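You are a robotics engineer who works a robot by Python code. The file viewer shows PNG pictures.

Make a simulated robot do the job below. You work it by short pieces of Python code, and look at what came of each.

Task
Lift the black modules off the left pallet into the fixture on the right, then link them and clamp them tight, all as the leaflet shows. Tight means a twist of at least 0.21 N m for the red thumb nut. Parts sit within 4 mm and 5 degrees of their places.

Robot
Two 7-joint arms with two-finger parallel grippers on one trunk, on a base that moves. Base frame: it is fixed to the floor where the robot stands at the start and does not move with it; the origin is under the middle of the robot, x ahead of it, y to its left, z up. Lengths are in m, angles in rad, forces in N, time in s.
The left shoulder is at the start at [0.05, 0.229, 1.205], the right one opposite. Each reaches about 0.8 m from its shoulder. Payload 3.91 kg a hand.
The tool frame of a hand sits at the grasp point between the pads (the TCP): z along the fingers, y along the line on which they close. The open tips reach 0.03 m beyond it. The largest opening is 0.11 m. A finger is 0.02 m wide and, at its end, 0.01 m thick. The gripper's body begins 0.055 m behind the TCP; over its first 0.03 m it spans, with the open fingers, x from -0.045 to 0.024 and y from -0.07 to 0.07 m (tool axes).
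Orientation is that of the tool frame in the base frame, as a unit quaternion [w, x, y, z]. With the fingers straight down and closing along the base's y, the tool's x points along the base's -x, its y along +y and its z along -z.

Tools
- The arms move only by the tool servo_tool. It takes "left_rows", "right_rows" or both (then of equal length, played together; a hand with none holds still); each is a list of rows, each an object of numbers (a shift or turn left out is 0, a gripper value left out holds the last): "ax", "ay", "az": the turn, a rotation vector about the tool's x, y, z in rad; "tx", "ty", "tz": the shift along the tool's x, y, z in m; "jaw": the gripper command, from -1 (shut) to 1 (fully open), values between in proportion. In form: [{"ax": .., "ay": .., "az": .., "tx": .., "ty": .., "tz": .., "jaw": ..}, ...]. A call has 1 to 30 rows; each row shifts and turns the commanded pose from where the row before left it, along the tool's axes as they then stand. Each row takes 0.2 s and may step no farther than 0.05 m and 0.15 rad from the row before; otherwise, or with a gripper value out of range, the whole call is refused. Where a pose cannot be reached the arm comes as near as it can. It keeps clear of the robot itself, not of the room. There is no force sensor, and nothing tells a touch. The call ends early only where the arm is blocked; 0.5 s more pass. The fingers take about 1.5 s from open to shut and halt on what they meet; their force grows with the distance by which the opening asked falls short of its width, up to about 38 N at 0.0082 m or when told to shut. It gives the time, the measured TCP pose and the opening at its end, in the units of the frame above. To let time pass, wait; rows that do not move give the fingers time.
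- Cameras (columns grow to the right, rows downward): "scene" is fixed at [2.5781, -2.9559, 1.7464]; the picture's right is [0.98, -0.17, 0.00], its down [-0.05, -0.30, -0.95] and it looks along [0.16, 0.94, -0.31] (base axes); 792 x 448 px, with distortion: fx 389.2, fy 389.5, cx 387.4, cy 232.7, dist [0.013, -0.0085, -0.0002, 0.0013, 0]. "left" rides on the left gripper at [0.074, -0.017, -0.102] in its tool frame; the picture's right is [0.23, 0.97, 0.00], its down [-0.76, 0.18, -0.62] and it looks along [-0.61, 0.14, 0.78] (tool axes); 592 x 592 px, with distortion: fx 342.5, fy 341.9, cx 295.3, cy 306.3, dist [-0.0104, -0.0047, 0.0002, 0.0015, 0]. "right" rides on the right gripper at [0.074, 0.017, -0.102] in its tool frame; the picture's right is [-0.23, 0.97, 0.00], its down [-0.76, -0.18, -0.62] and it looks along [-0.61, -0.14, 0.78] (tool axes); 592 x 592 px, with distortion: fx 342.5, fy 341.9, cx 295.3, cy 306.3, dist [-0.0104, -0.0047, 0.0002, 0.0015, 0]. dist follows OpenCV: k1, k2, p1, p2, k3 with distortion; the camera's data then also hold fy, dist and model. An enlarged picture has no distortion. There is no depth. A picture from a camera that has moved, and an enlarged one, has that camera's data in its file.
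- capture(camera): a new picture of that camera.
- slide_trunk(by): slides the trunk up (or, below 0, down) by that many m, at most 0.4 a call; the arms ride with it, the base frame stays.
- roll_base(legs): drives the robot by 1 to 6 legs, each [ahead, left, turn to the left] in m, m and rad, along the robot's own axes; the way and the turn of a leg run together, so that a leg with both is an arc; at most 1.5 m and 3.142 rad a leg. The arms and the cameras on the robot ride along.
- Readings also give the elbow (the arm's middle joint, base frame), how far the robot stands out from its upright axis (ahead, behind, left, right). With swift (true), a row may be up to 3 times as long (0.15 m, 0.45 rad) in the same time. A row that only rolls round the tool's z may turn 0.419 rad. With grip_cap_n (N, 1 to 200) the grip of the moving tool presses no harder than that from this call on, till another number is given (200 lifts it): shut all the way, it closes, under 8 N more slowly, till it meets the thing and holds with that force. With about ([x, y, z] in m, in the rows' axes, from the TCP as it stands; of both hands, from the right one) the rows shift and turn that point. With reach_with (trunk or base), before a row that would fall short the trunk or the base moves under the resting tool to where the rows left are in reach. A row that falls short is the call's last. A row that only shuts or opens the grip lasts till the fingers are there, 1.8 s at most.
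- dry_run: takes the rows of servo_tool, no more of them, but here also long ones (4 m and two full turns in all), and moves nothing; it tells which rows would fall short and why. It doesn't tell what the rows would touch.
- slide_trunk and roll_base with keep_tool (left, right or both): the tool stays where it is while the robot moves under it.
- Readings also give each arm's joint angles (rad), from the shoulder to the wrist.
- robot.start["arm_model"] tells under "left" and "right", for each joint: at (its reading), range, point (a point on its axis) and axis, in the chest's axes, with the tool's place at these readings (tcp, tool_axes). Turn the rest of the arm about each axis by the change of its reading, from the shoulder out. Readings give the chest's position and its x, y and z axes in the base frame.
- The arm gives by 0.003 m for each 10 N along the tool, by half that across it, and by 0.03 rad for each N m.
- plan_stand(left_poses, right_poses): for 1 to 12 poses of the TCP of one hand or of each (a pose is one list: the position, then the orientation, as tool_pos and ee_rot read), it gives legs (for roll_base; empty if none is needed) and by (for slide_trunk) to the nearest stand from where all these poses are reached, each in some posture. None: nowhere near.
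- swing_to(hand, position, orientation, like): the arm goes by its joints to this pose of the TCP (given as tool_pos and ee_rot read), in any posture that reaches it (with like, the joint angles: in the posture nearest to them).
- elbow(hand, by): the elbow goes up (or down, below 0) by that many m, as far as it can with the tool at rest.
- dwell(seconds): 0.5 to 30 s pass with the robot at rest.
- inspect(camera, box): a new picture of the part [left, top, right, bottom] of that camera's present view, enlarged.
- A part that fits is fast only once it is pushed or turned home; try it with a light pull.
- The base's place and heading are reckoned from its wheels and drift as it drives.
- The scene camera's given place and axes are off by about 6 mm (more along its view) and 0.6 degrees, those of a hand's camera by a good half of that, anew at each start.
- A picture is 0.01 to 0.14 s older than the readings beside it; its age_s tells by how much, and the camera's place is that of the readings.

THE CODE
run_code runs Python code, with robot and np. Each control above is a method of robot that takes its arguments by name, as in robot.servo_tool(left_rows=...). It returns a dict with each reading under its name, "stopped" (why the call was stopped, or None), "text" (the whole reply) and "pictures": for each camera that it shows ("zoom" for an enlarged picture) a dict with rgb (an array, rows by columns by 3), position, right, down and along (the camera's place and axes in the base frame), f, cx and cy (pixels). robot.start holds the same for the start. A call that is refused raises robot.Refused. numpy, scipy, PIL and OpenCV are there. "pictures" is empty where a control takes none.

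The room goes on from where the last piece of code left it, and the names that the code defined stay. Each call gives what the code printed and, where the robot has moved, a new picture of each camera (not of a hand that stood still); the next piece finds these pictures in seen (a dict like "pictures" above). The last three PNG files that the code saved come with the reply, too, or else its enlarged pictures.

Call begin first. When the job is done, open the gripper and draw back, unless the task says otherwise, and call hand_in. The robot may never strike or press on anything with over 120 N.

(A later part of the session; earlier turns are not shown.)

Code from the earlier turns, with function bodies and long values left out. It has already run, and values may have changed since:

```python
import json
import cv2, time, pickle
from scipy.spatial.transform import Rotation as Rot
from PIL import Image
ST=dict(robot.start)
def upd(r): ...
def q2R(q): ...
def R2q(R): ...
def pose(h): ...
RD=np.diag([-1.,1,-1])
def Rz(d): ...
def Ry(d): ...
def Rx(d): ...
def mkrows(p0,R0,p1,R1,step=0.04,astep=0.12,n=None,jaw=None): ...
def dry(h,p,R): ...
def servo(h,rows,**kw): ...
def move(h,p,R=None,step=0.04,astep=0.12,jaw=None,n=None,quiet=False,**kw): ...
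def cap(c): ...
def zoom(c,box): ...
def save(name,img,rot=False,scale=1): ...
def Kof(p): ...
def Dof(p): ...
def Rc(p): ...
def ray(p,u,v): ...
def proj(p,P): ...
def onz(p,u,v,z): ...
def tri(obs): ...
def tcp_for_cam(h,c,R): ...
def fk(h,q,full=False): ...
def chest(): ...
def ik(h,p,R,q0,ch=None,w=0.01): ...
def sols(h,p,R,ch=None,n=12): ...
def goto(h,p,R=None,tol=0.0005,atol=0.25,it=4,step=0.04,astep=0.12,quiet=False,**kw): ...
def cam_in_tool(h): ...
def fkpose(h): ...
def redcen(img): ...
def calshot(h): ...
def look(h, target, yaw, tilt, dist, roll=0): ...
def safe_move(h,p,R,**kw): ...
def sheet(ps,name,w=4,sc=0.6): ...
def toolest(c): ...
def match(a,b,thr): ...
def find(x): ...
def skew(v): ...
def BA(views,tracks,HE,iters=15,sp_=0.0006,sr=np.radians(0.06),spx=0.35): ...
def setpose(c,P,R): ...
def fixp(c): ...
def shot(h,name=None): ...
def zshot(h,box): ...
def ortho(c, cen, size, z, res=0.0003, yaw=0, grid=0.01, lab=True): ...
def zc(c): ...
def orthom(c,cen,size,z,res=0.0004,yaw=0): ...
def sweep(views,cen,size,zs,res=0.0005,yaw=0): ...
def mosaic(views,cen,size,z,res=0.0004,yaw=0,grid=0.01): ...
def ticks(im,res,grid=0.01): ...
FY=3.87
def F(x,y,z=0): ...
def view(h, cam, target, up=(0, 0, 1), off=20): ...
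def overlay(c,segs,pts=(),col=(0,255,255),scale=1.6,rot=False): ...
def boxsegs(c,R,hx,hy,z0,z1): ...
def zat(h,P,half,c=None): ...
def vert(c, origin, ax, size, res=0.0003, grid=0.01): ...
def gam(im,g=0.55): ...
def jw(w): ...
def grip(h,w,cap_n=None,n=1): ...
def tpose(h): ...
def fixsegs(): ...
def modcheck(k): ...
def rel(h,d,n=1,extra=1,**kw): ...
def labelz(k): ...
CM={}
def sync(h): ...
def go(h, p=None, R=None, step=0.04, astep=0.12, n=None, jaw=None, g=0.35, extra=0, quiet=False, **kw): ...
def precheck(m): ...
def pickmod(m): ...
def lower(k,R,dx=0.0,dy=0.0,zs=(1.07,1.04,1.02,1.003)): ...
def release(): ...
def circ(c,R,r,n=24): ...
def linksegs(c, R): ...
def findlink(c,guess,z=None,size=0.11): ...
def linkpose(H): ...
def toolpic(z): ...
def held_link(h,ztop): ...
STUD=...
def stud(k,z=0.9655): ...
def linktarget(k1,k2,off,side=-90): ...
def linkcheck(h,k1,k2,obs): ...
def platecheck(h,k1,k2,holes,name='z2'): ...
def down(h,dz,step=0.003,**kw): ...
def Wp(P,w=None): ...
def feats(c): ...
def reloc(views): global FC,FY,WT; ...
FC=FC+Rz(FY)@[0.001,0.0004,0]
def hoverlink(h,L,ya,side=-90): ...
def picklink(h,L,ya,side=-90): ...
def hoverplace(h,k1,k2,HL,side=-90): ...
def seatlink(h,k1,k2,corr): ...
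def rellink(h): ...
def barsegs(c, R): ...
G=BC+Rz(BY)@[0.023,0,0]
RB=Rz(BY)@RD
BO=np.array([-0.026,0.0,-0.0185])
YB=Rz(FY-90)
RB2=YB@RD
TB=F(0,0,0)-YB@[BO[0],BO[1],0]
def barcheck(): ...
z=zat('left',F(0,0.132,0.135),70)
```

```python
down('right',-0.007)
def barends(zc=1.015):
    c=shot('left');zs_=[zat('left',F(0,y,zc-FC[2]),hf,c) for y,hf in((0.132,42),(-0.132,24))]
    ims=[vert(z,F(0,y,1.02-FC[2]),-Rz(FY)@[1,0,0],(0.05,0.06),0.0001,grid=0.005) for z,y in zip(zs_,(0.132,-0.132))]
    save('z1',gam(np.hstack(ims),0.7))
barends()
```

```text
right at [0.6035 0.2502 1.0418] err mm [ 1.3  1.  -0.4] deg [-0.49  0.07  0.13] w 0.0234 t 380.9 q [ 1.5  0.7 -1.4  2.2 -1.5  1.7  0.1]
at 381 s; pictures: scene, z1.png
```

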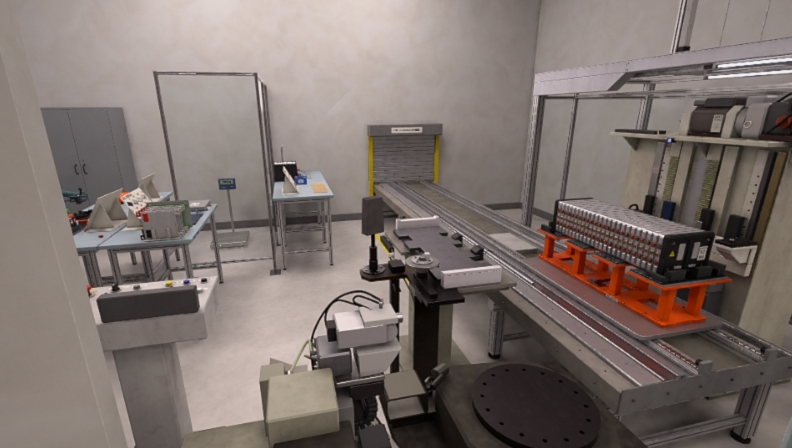

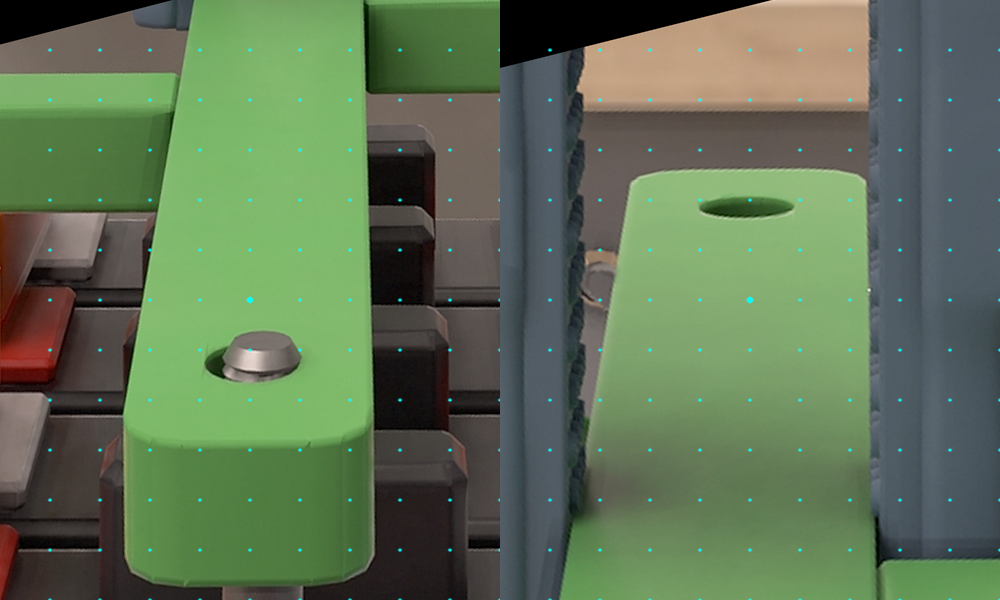

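```python
import glob,os
fs=sorted(glob.glob('*_zoom.png'),key=lambda s:int(s.split('_')[0]))[-14:]
for f in fs: print(f,str(Image.open(f).info)[:330])
```

```text
at 381 s; pictures: none, as the robot has not moved
```

```python
print(os.getcwd());fs=os.listdir('.');print(len(fs),sorted(fs)[-30:])
```

```text
/workdir/runs/start0
21 ['.link', '.mark', '.new', '.shown', 'a.png', 'b.png', 'c.png', 'cal.pkl', 'd.png', 'e.png', 'f.png', 'm1.png', 'm2.png', 'm3.png', 'now.json', 'pics', 'printed.txt', 'sheet.png', 'z1.png', 'z2.png', 'z3.png']
at 381 s; pictures: none, as the robot has not moved
```

```python
fs=sorted(glob.glob('pics/*_zoom.png'),key=lambda s:int(os.path.basename(s).split('_')[0]))[-14:]
for f in fs: print(f,str(Image.open(f).info)[:300])
```

```text
pics/596_zoom.png {}
pics/598_zoom.png {}
pics/602_zoom.png {}
pics/607_zoom.png {}
pics/610_zoom.png {}
pics/623_zoom.png {}
pics/634_zoom.png {}
pics/642_zoom.png {}
pics/643_zoom.png {}
pics/648_zoom.png {}
pics/649_zoom.png {}
pics/656_zoom.png {}
pics/660_zoom.png {}
pics/661_zoom.png {}
at 381 s; pictures: none, as the robot has not moved
```

```python
print(sorted(glob.glob('pics/63[2-5]*')))
for f in glob.glob('pics/634_zoom*'):
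    if f.endswith('json'): print(open(f).read()[:600])
```

```text
['pics/632_right.json', 'pics/632_right.png', 'pics/633_left.json', 'pics/633_left.png', 'pics/634_zoom.json', 'pics/634_zoom.png', 'pics/635_left.json', 'pics/635_left.png', 'pics/635_right.json', 'pics/635_right.png', 'pics/635_scene.json', 'pics/635_scene.png']
{"position": [0.5685, 0.7002, 1.1198], "right": [-0.9628, -0.1428, 0.2297], "down": [-0.2701, 0.5491, -0.7909], "along": [-0.0132, -0.8234, -0.5672], "f": 1114.4, "cx": 380.0, "cy": 697.3, "age_s": 0.126}
at 381 s; pictures: none, as the robot has not moved
```

```python
old=json.load(open('pics/634_zoom.json'));old['rgb']=np.array(Image.open('pics/634_zoom.png').convert('RGB'));old['h']='left'
CREF=shot('left')
def same(z): setpose(z,CREF['position'],Rc(CREF));return z
same(old)
def barends2(zc=1.015):
    zs_=[same(zat('left',F(0,y,zc-FC[2]),hf,CREF)) for y,hf in((0.132,42),(-0.132,26))]
    v=lambda z,y: vert(z,F(0,y,1.015-FC[2]),-Rz(FY)@[1,0,0],(0.04,0.044),0.0001,grid=0.005)
    save('z1',gam(np.vstack([np.hstack([v(z,y) for z,y in zip(zs_,(0.132,-0.132))]),np.hstack([v(old,y) for y in(0.132,-0.132)])]),0.7))
barends2()
```

```text
at 381 s; pictures: z1.png
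```

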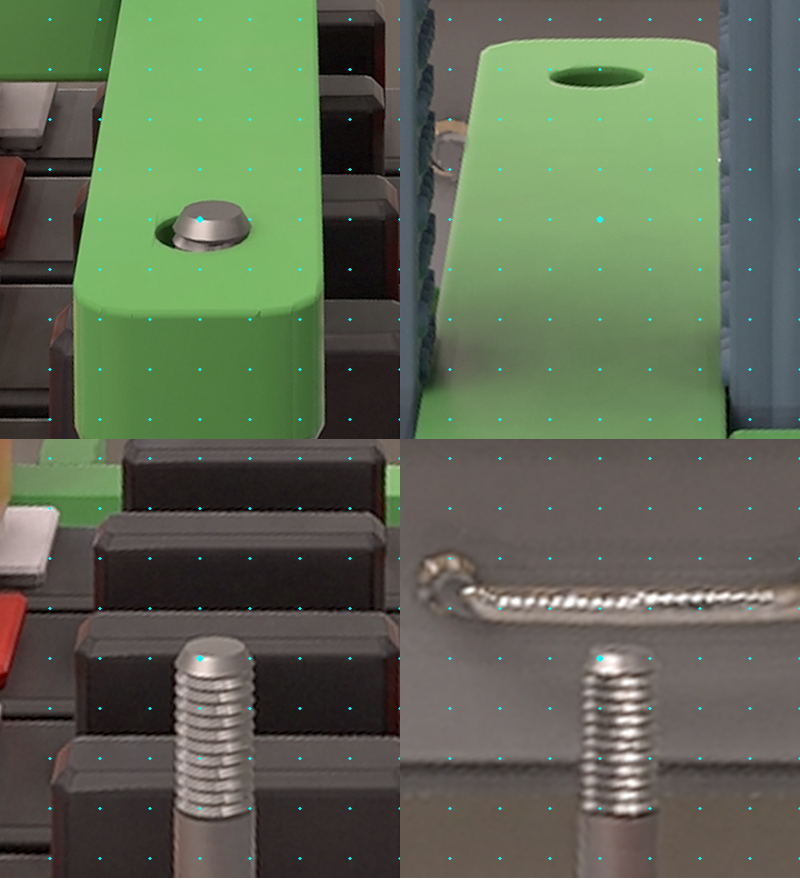

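```python
def rot_about(h,P,dR,shift=(0,0,0),n=4,extra=2):
    p,R=CM[h];return go(h,P+dR@(p-P)+shift,dR@R,n=n,g=0,extra=extra)
down('right',-0.003)
P=F(0,-0.132,1.018-FC[2])
dR=Rz(FY)@Rx(2.6)@Rz(-FY)
rot_about('right',P,dR,Rz(FY)@[-0.0007,0,0],n=6)
rot_about('right',F(0,0.132,0.15),Rz(-0.24),Rz(FY)@[-0.0003,0,0],n=1)
barends2()
```

```text
right at [0.6031 0.2499 1.0446] err mm [ 1.   0.7 -0.5] deg [-0.09  0.07 -0.1 ] w 0.0234 t 381.5 q [ 1.5  0.7 -1.4  2.2 -1.5  1.7  0.1]
right at [0.6032 0.2492 1.049 ] err mm [ 1.7  1.4 -0.9] deg [-0.25 -0.19 -0.01] w 0.0234 t 383.2 q [ 1.5  0.7 -1.4  2.2 -1.5  1.7  0. ]
right at [0.6025 0.2488 1.0496] err mm [ 1.9  1.  -0.3] deg [ 0.18  0.32 -0.17] w 0.0234 t 383.9 q [ 1.6  0.7 -1.4  2.2 -1.5  1.6  0.1]
at 384 s; pictures: scene, right, z1.png
```

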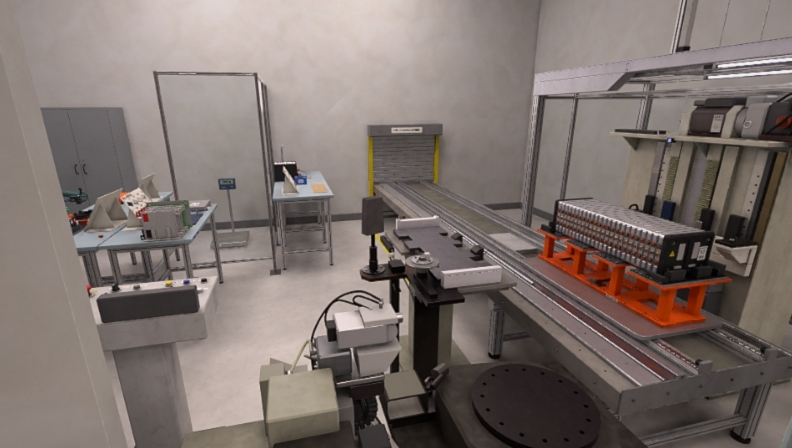

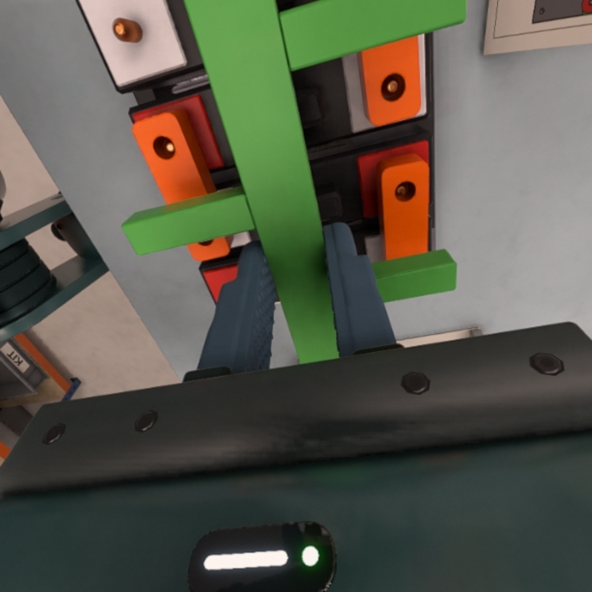

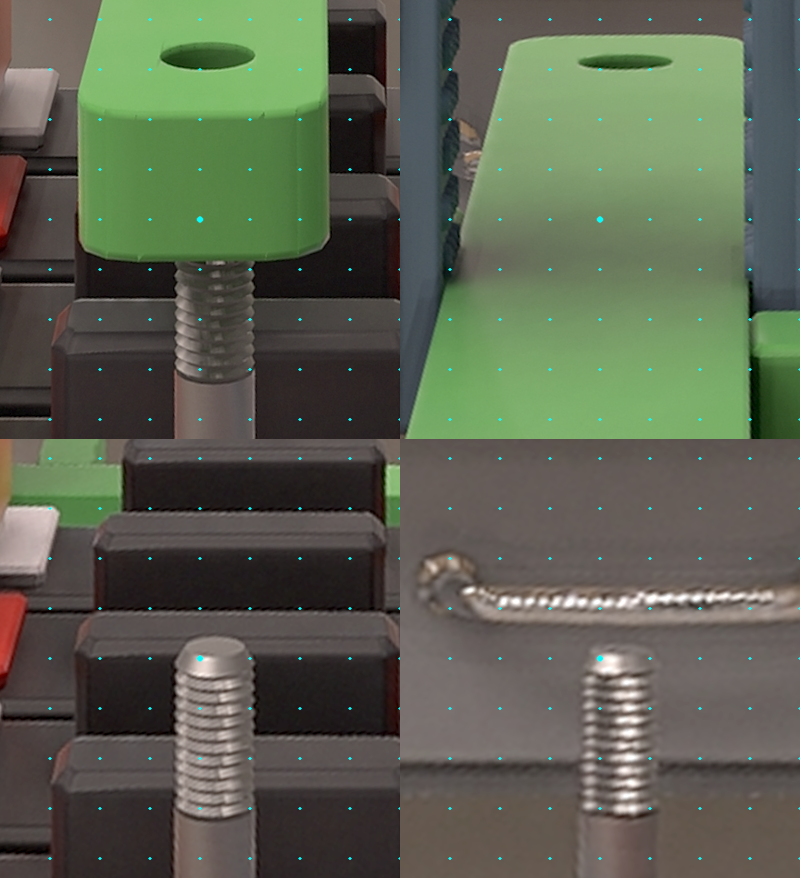

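```python
rot_about('right',F(0,0,0.15),Rz(0.22),Rz(FY)@[-0.0001,0,0],n=1)
def barlen(ztop):
    c=shot('right');res=0.0002;ims=[]
    for zz in(0.9655,ztop):
        im,_=orthom(c,F(0,0.0),(0.15,0.16),zz,res,yaw=FY);im=np.ascontiguousarray(gam(im,0.7));Hh,W=im.shape[:2]
        def px(P):
            d=Rz(FY).T@(P-F(0,0.0));return (int(round(((W-1)/2-d[1]/res)*16)),int(round(((Hh-1)/2-d[0]/res)*16)))
        if zz<0.97: sg=sum([boxsegs(stud(k),Rz(FY),0.018,0.017,0,0)[:4] for k in STUD],[])
        else: sg=sum([boxsegs(F(x,y),Rz(FY),0.025,0.0066,0,0)[:4] for x,y in[(0.037,0.046),(0.037,-0.046),(-0.037,0)]],[])
        for a,b in sg: cv2.line(im,px(a),px(b),(0,255,255),1,cv2.LINE_AA,4)
        ims.append(im)
    save('z2',np.hstack(ims))
barlen(1.0312);barends2()
```

```text
right at [0.6025 0.2488 1.0497] err mm [ 1.9  1.  -0.2] deg [ 0.27  0.25 -0.48] w 0.0234 t 384.6 q [ 1.6  0.7 -1.4  2.2 -1.5  1.6  0.1]
at 385 s; pictures: scene, z2.png, z1.png
```

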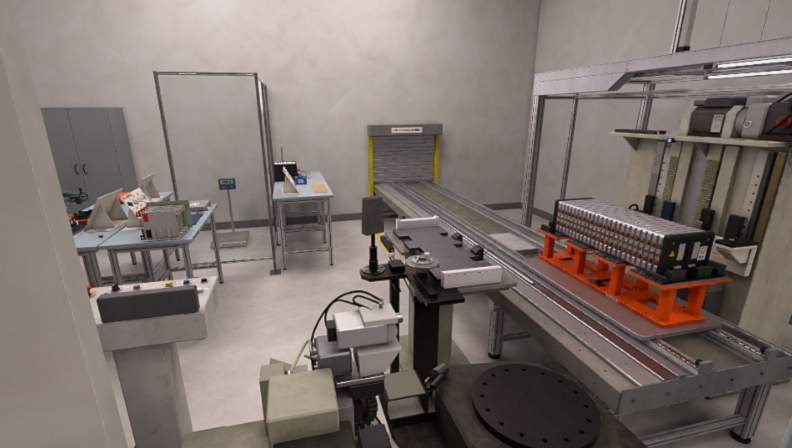

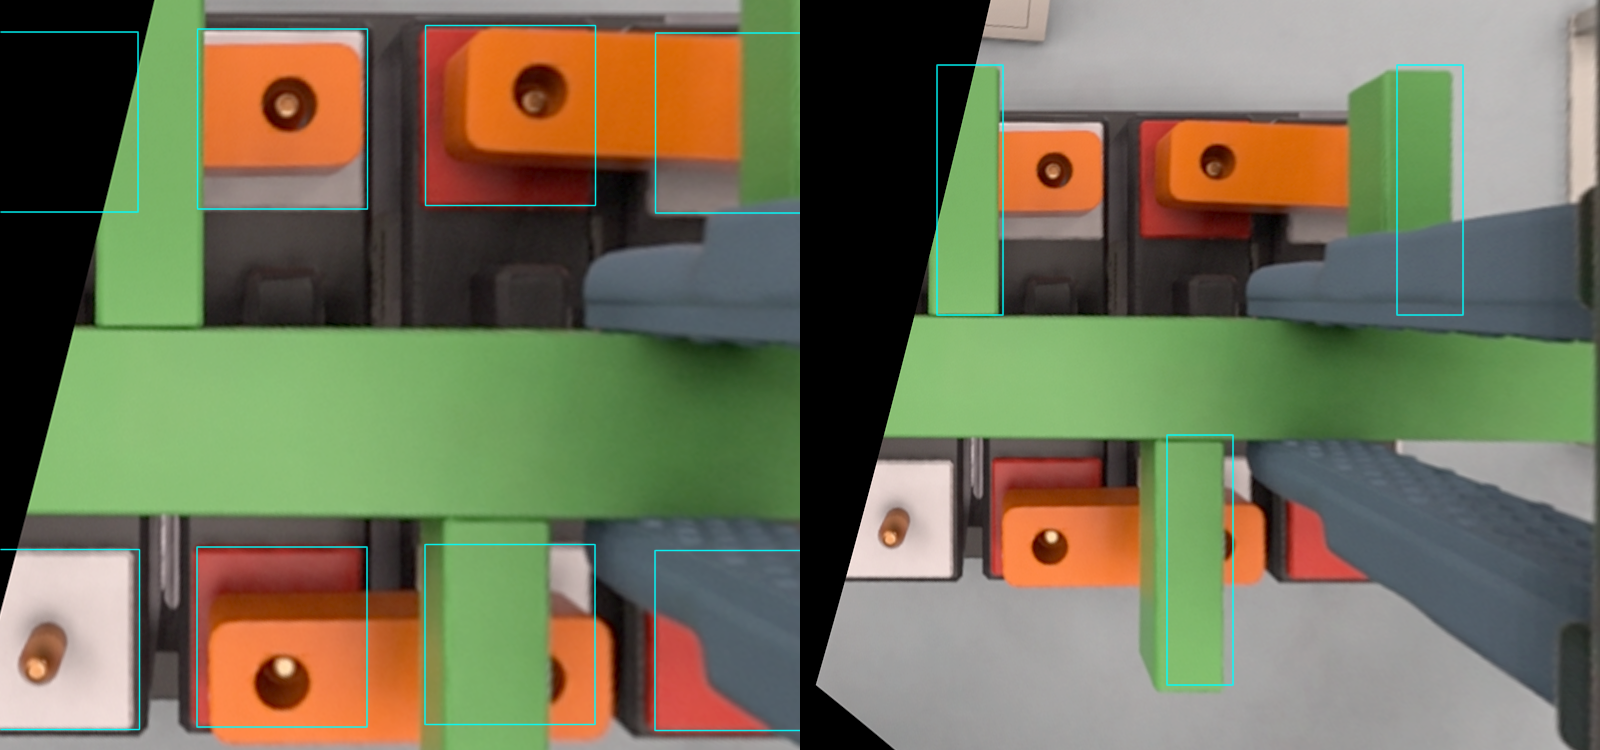

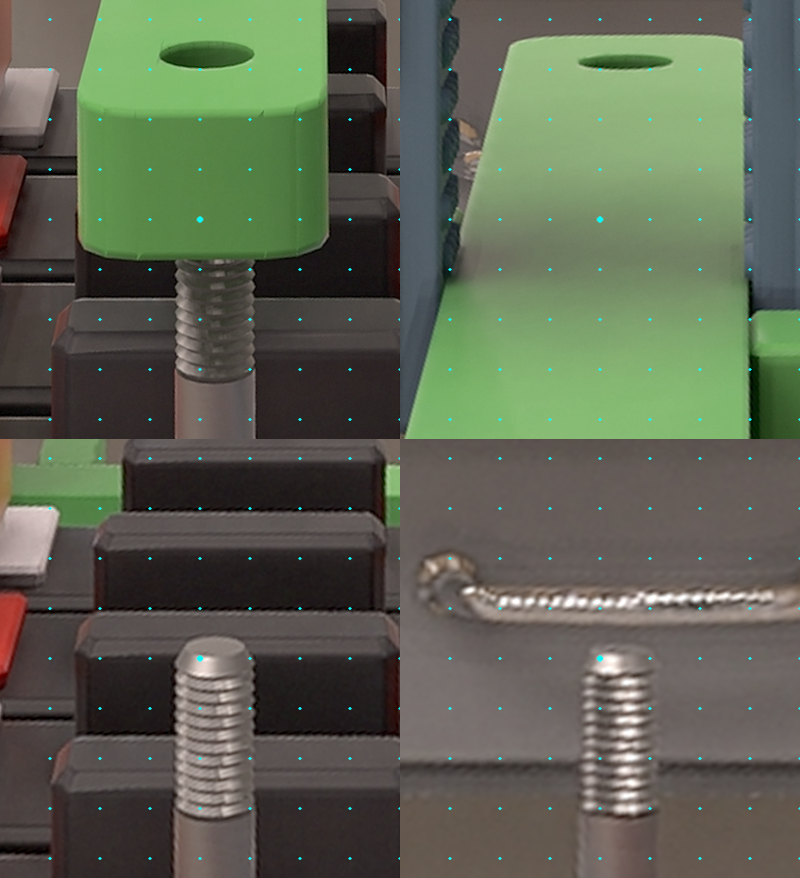

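```python
rot_about('right',F(0,0,0.15),Rz(0.2),Rz(FY)@[-0.0001,0,-0.001],n=1)
down('right',0.003,step=0.001)
barends2()
```

```text
right at [0.6024 0.2487 1.0492] err mm [1.8 1.  0.2] deg [ 0.05  0.24 -0.24] w 0.0234 t 385.3 q [ 1.6  0.7 -1.4  2.2 -1.5  1.6  0. ]
right at [0.6016 0.2484 1.0454] err mm [ 1.   0.6 -0.5] deg [ 0.1   0.25 -0.18] w 0.0234 t 386.4 q [ 1.6  0.7 -1.4  2.2 -1.5  1.6  0. ]
at 386 s; pictures: scene, right, z1.png
```

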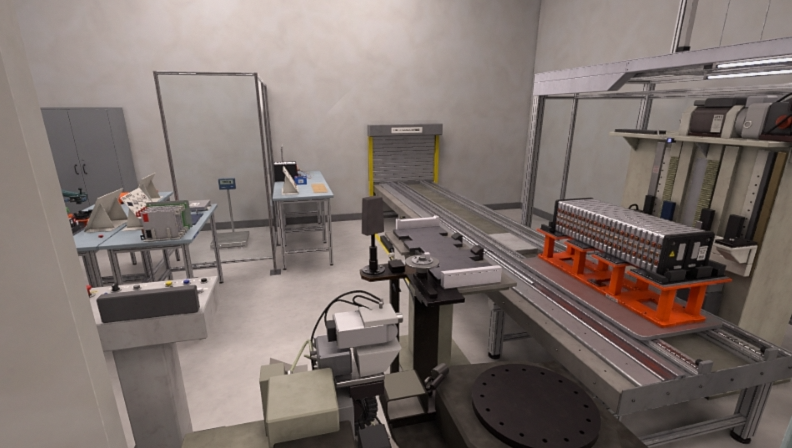

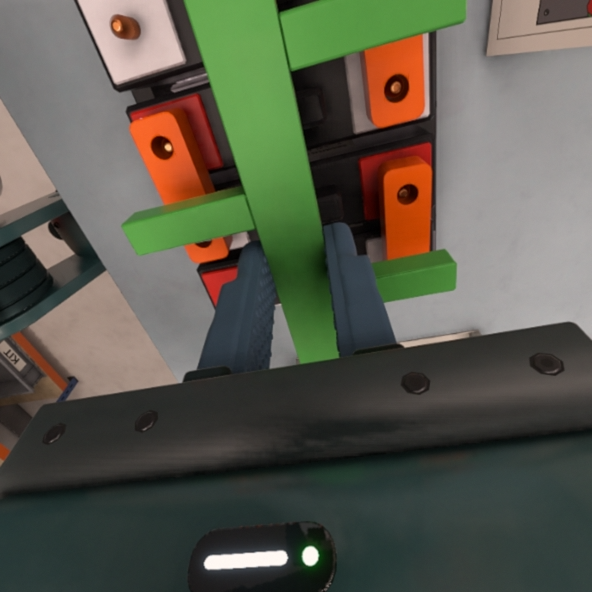

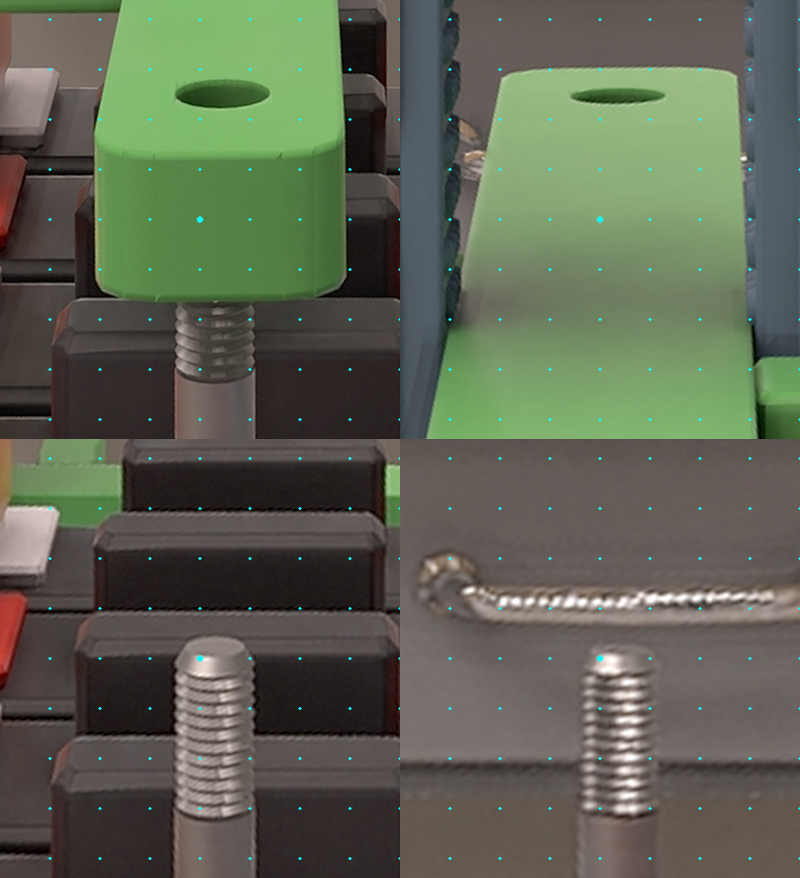

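```python
def lagging(h,zl=0.002,al=0.6):
    p,R=tpose(h);return p[2]-CM[h][0][2]>zl or np.degrees(Rot.from_matrix(R@CM[h][1].T).magnitude())>al
for dz in (0.003,0.003,0.004,0.004):
    down('right',dz,step=0.0015)
    if lagging('right'): print('HALT');break
barends2()
```

```text
right at [0.6023 0.2485 1.0437] err mm [1.7 0.7 0.8] deg [ 0.11  0.26 -0.2 ] w 0.0234 t 387.1 q [ 1.5  0.7 -1.4  2.2 -1.5  1.6  0. ]
right at [0.6018 0.249  1.0397] err mm [ 1.2  1.3 -0.2] deg [ 0.03  0.3  -0.26] w 0.0234 t 387.8 q [ 1.5  0.7 -1.4  2.2 -1.5  1.6  0. ]
right at [0.6021 0.2481 1.0369] err mm [1.5 0.3 1. ] deg [ 0.09  0.26 -0.26] w 0.0234 t 388.7 q [ 1.5  0.7 -1.4  2.2 -1.5  1.6  0. ]
right at [0.6021 0.2482 1.032 ] err mm [1.5 0.5 0.1] deg [ 0.16  0.17 -0.27] w 0.0234 t 389.6 q [ 1.5  0.7 -1.4  2.2 -1.5  1.6  0. ]
at 390 s; pictures: scene, right, z1.png
```

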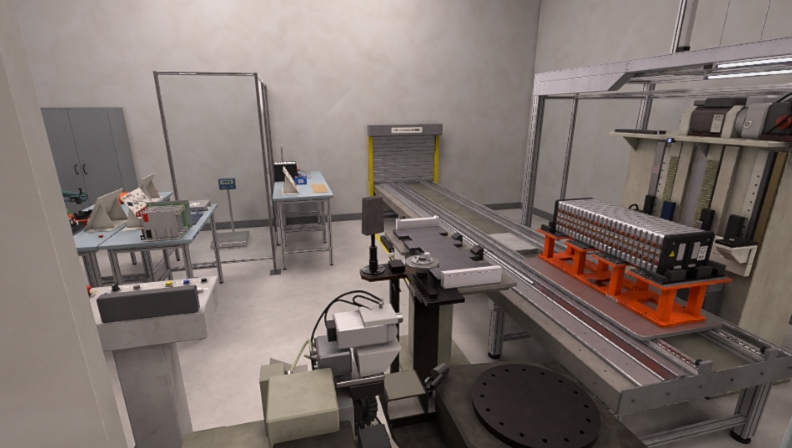

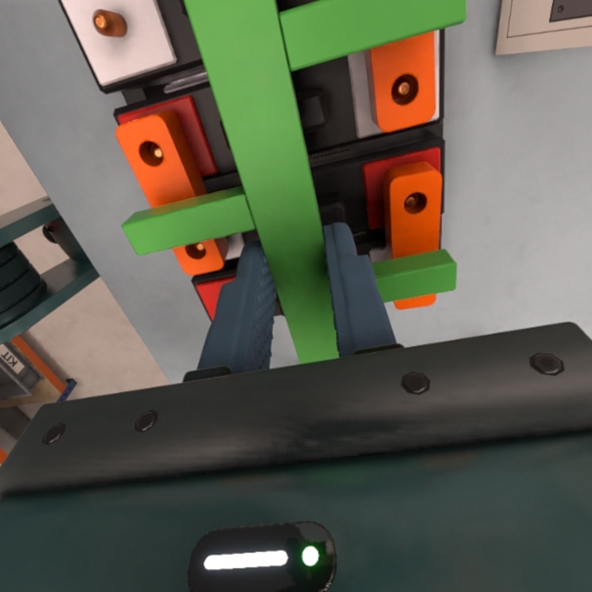

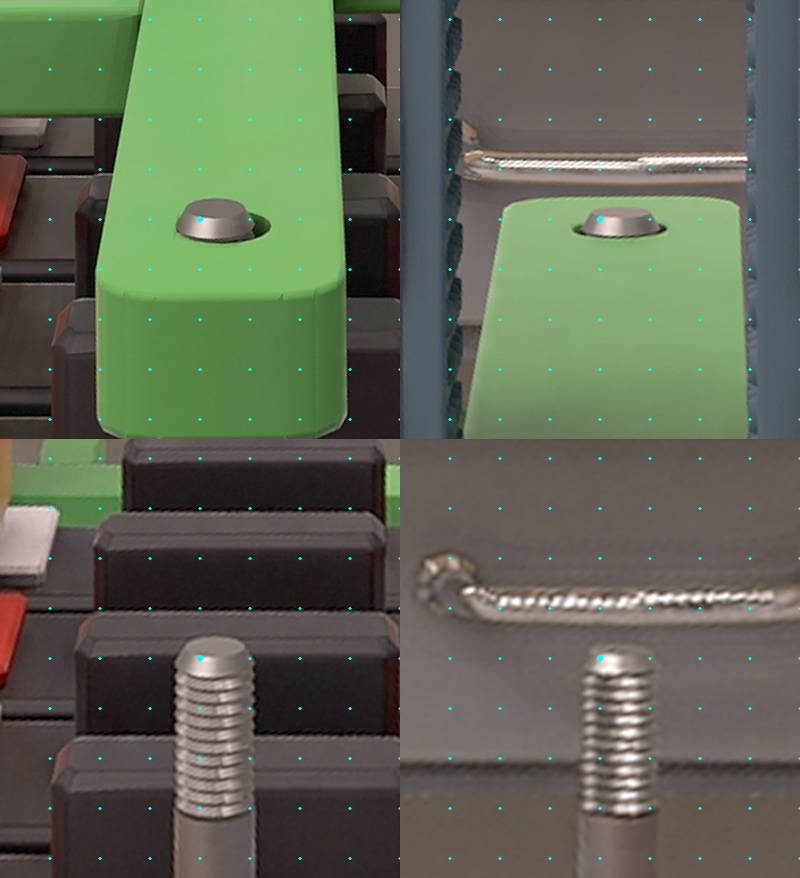

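```python
for dz in (0.005,0.005,0.003,0.002,0.002):
    down('right',dz,step=0.002)
    if lagging('right'): print('contact');break
z=zat('left',F(0,0.08,0.125),75);save('z1',gam(z['rgb'],0.7),scale=1.4)
```

```text
right at [0.6016 0.2479 1.0294] err mm [1.  0.1 2.5] deg [ 1.14  0.19 -0.2 ] w 0.0234 t 390.5 q [ 1.5  0.7 -1.4  2.2 -1.6  1.6  0. ]
contact
at 391 s; pictures: scene, z1.png
```

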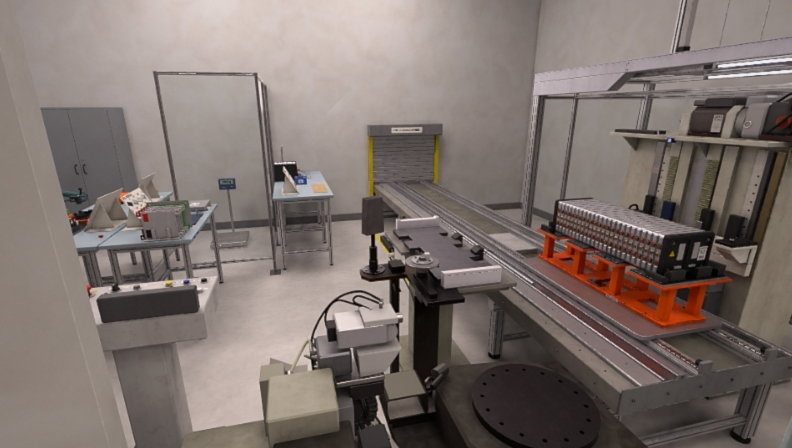

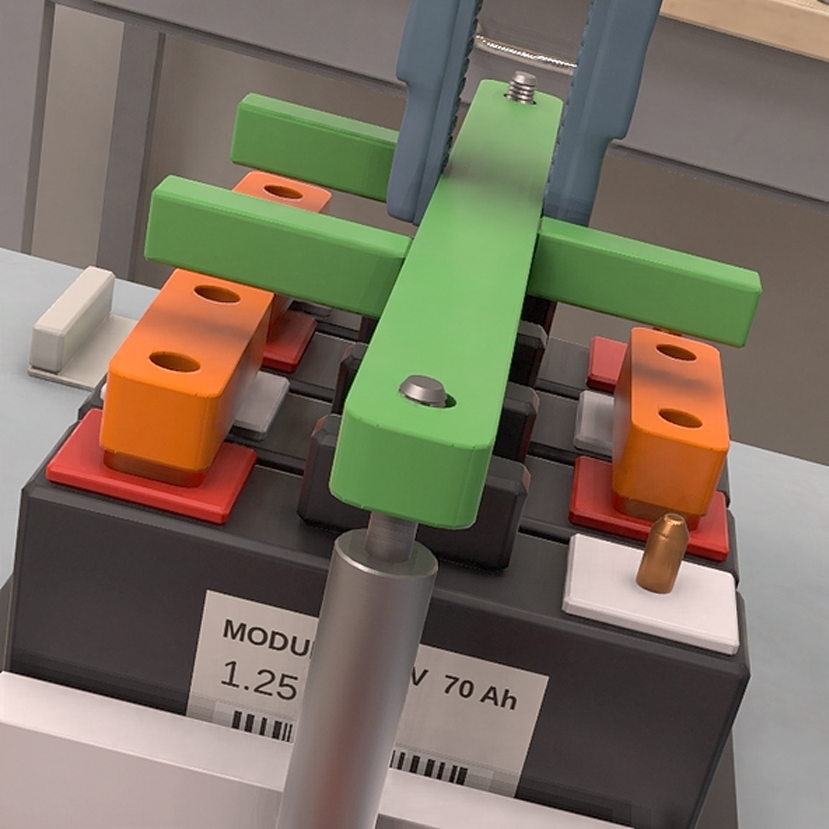

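```python
down('right',-0.005)
rot_about('right',F(0,-0.132,0.15),Rz(-0.17),Rz(FY)@[0.0002,0,0],n=1)
barends2()
```

```text
right at [0.6029 0.248  1.0317] err mm [ 2.3  0.2 -0.2] deg [-0.21  0.07 -0.15] w 0.0234 t 391.3 q [ 1.5  0.7 -1.4  2.2 -1.5  1.6  0. ]
right at [0.6028 0.2479 1.032 ] err mm [1.7 0.1 0.1] deg [-0.07  0.1  -0.07] w 0.0234 t 391.9 q [ 1.5  0.7 -1.4  2.2 -1.5  1.6  0. ]
at 392 s; pictures: scene, z1.png
```

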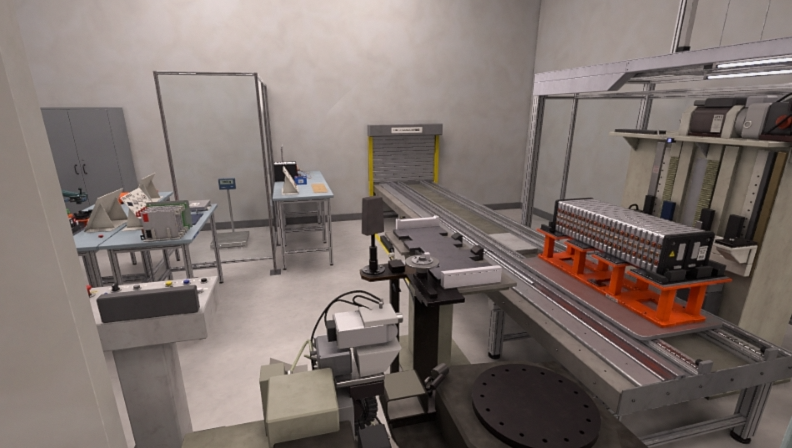

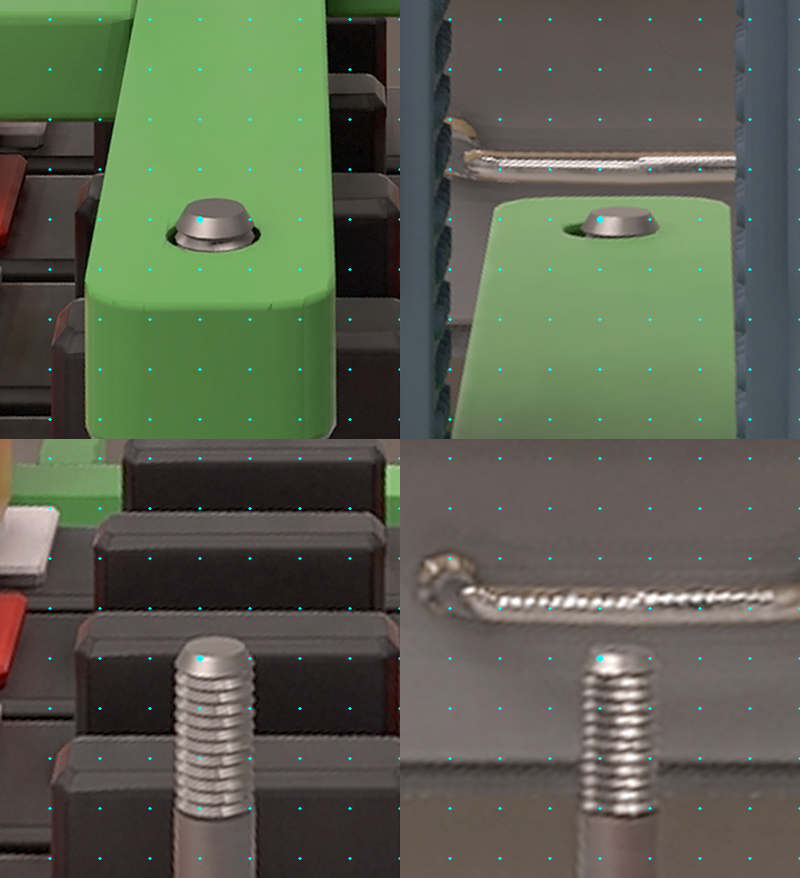

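```python
go('right',CM['right'][0]+Rz(FY)@[-0.0004,0,0],g=0,extra=1)
for dz in (0.003,0.004,0.004,0.002,0.002,0.002):
    down('right',dz,step=0.0015)
    if lagging('right'): print('contact');break
barends2()
```

```text
right at [0.603  0.2477 1.0318] err mm [ 2.2 -0.1 -0.1] deg [-0.12  0.07 -0.05] w 0.0234 t 392.5 q [ 1.5  0.7 -1.4  2.2 -1.5  1.6  0. ]
right at [0.6029 0.2479 1.029 ] err mm [2.2 0.1 0. ] deg [-0.09  0.04 -0.01] w 0.0234 t 393.4 q [ 1.5  0.7 -1.4  2.2 -1.6  1.6  0. ]
right at [0.6016 0.2482 1.0243] err mm [ 0.9  0.5 -0.6] deg [-0.05 -0.14 -0.21] w 0.0234 t 394.5 q [ 1.5  0.7 -1.5  2.2 -1.6  1.6  0.1]
right at [0.6018 0.2489 1.0212] err mm [1.1 1.1 0.3] deg [ 0.02  0.13 -0.02] w 0.0234 t 395.3 q [ 1.5  0.7 -1.5  2.2 -1.6  1.6  0. ]
right at [0.6021 0.2485 1.0196] err mm [1.4 0.7 0.7] deg [-0.1   0.09  0.02] w 0.0234 t 396.0 q [ 1.5  0.7 -1.5  2.2 -1.6  1.6  0. ]
right at [0.6023 0.2483 1.018 ] err mm [1.6 0.5 1.1] deg [ 0.12  0.01 -0.04] w 0.0234 t 396.9 q [ 1.5  0.7 -1.5  2.2 -1.6  1.6  0. ]
right at [0.6023 0.2486 1.0181] err mm [1.5 0.8 3.2] deg [ 0.1  -0.12  0.01] w 0.0234 t 397.6 q [ 1.5  0.7 -1.5  2.2 -1.6  1.6  0. ]
contact
at 398 s; pictures: scene, right, z1.png
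```

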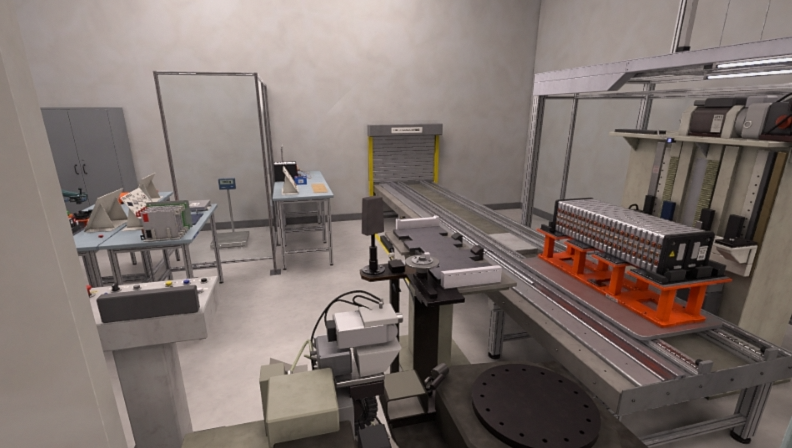

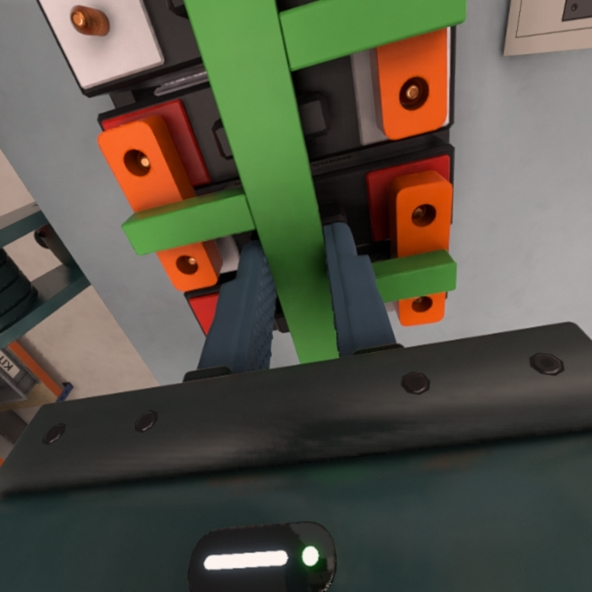

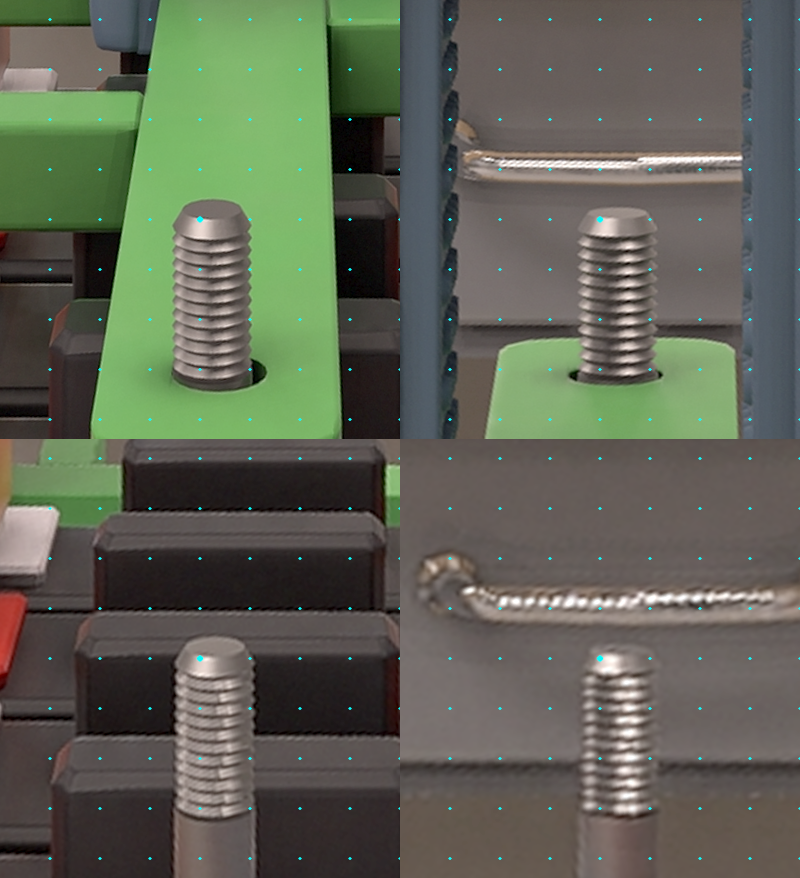

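```python
down('right',-0.002);grip('right',0.038)
go('right',CM['right'][0]+[0,0,0.025],step=0.01,g=0);sync('right')
go('right',CM['right'][0]+[0,0,0.07],RB2)
z=zat('left',F(0,0.08,0.125),75);save('z2',gam(z['rgb'],0.7),scale=1.2)
N2=Wp([0.925,0.137,0.8625]);RN=Rz(-90)@RD
print(dry('right',[N2[0],N2[1],1.0],RN),'|',dry('right',[N2[0],N2[1],0.882],RN))
for yw in(-90,-45,0):
    q,e,ea=ik('right',[N2[0],N2[1],0.882],Rz(yw)@RD,ST['right_joint angles']);print(np.round(q,2),e,ea)
```

```text
right at [0.6026 0.2484 1.0183] err mm [1.8 0.7 1.3] deg [ 0.18 -0.08 -0.05] w 0.0234 t 398.1 q [ 1.5  0.7 -1.5  2.2 -1.6  1.6  0. ]
right width 0.0384
right at [0.6015 0.2471 1.0432] err mm [ 0.8 -0.7  1.3] deg [ 0.11 -0.16 -0.02] w 0.0384 t 400.2 q [ 1.5  0.7 -1.4  2.2 -1.5  1.6  0. ]
right at [0.6022 0.2471 1.1136] err mm [0.8 0.  0.4] deg [0.05 0.19 0.  ] w 0.0384 t 401.2 q [ 1.7  0.7 -1.3  2.2 -1.3  1.8  0.1]
every row is in reach | every row is in reach
[ 1.35  0.32 -1.57  0.5  -1.61  1.36 -1.23] 4.388376520684873e-05 0.00019451395733514345
[ 1.35  0.32 -1.58  0.5  -1.61  1.35 -2.01] 5.111771880918374e-05 0.00023285189283035016
[ 1.36  0.32 -1.58  0.5  -1.6   1.35 -2.8 ] 5.830087140311813e-05 0.0002716937461525251
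at 401 s; pictures: scene, right, z2.png
```

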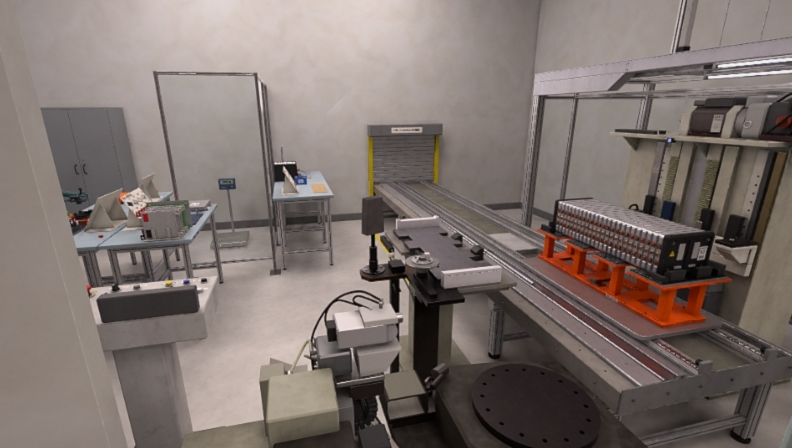

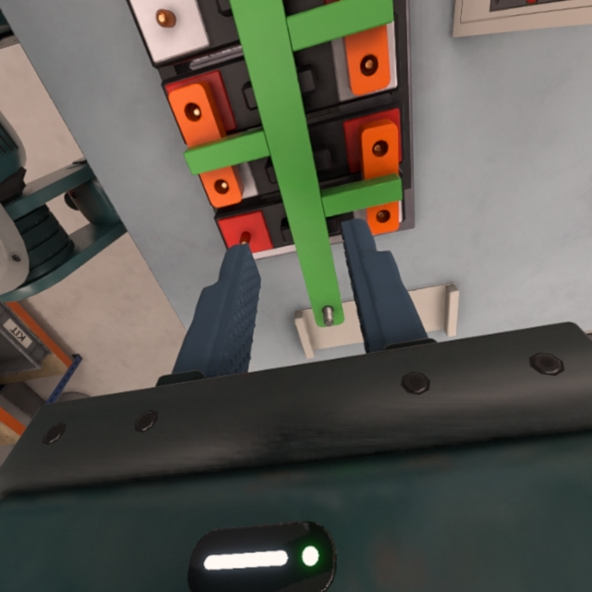

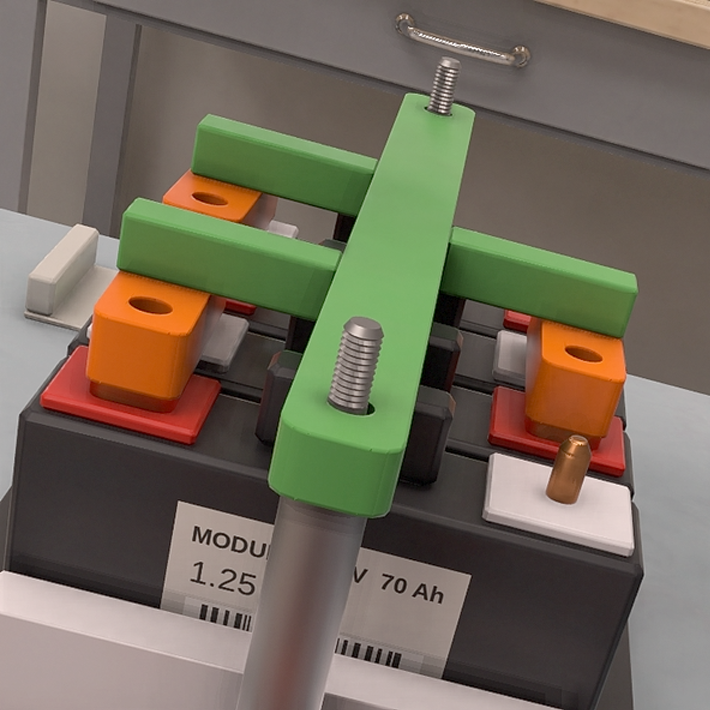

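```python
RN=Rz(-60)@RD
go('right',[0.76,0.14,1.11],RN,jaw=jw(0.06))
go('right',[0.88,0.14,1.02],RN)
go('right',[0.89,0.155,0.93],RN,step=0.03,extra=2)
za=zat('right',N2,70)
go('right',[N2[0],N2[1],0.915],RN,step=0.02,extra=3)
zb_=zat('right',N2,70)
print(sweep([za,zb_],N2,(0.03,0.03),np.arange(0.855,0.87,0.0005),res=0.0002))
ims=[ticks(gam(orthom(z,N2,(0.06,0.06),0.8625,0.0001)[0],0.8),0.0001,0.005) for z in(za,zb_)]
save('z1',np.hstack(ims));print(N2,za['position'],zb_['position'])
```

```text
right at [0.7606 0.139  1.1075] err mm [ 0.6 -1.  -2.5] deg [ 0.04  0.37 -0.42] w 0.0604 t 402.7 q [ 1.6  0.9 -1.4  1.7 -1.5  1.8 -1.1]
right at [0.8769 0.1382 1.0213] err mm [-3.1 -1.8  1.3] deg [ 0.05  0.3  -0.01] w 0.0604 t 404.0 q [ 1.5  0.6 -1.4  1.1 -1.6  1.6 -1.4]
right at [0.8914 0.156  0.9295] err mm [ 1.4  1.  -0.5] deg [-0.12 -0.14  0.01] w 0.0604 t 405.3 q [ 1.4  0.5 -1.5  0.9 -1.7  1.5 -1.5]
right at [0.9269 0.1358 0.9137] err mm [ 0.4  2.2 -1.3] deg [-0.05 -0.15  0.04] w 0.0604 t 406.6 q [ 1.4  0.3 -1.5  0.6 -1.7  1.4 -1.7]
(np.float64(0.8679999999999986), np.float32(0.25397015), 2)
[0.9265 0.1336 0.8632] [0.8691 0.2284 1.0304] [0.9042 0.2075 1.0144]
at 407 s; pictures: scene, right, z1.png
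```

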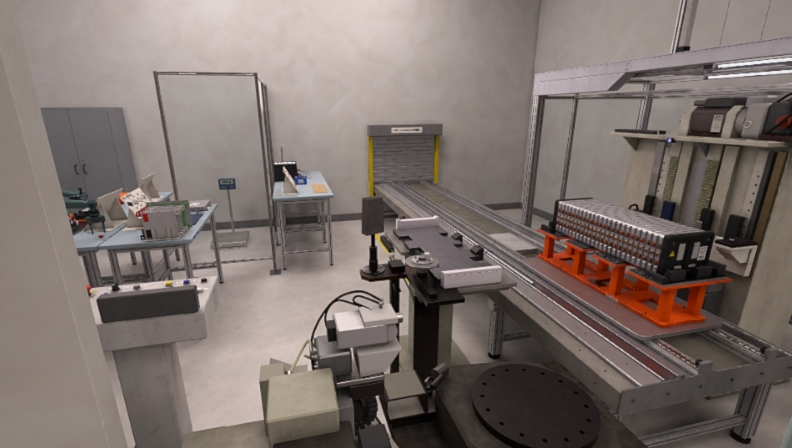

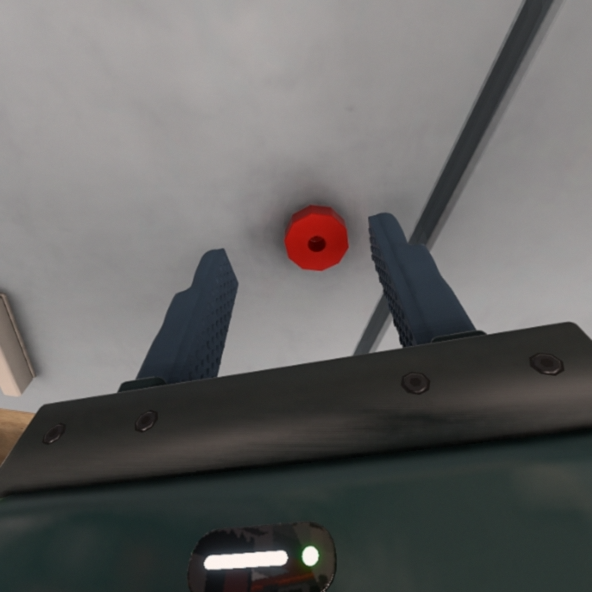

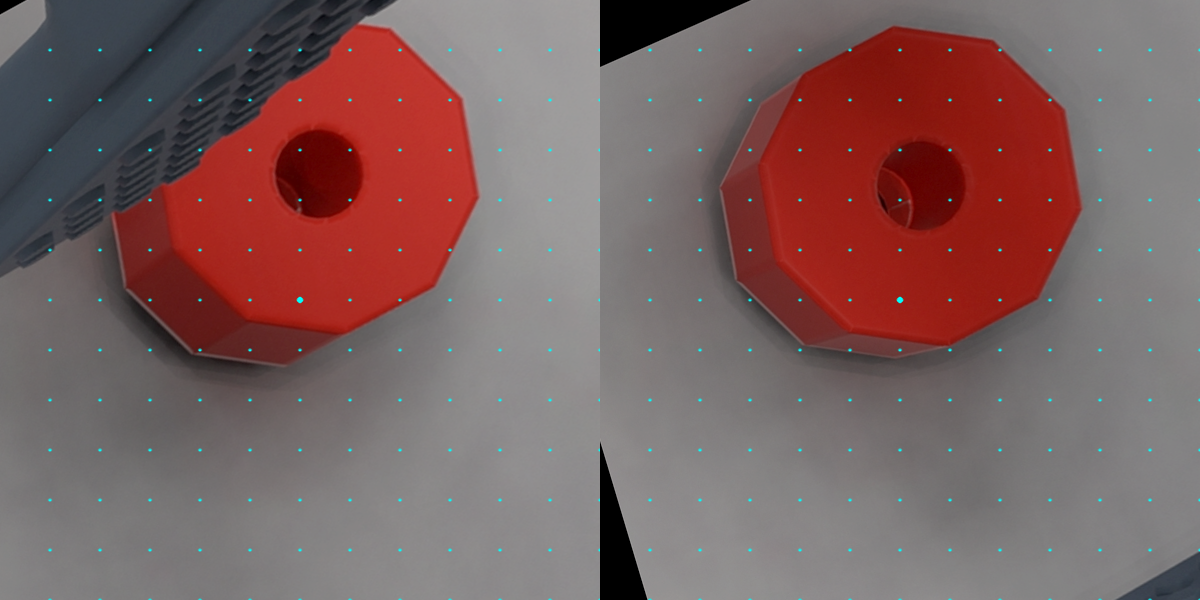

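```python
N2=np.array([0.9378,0.1315,0.8625]);RN=Rz(-62.5)@RD
print(dry('right',[N2[0],N2[1],0.882],RN))
go('right',[N2[0],N2[1],0.90],RN,step=0.01,extra=3)
z=zat('right',N2,70);tp=z['te'][0]
save('z1',ticks(gam(orthom(z,tp,(0.06,0.08),0.8625,0.0001,yaw=-62.5)[0],0.8),0.0001,0.005));print(tp)
```

```text
right hand would fall short: row 1 (row 1: the arm is stretched; short by 0.003 m and 0.0 rad; the last pose is in reach with the trunk moved by -0.05 m; with reach_with the robot looks for a place from which the rows are in reach)
right at [0.938  0.1321 0.9019] err mm [0.2 0.6 1.9] deg [-0.04 -0.18 -0.11] w 0.0604 t 407.7 q [ 1.4  0.2 -1.5  0.3 -1.7  1.4 -1.8]
[0.938  0.133  0.9018]
at 408 s; pictures: scene, right, z1.png
```

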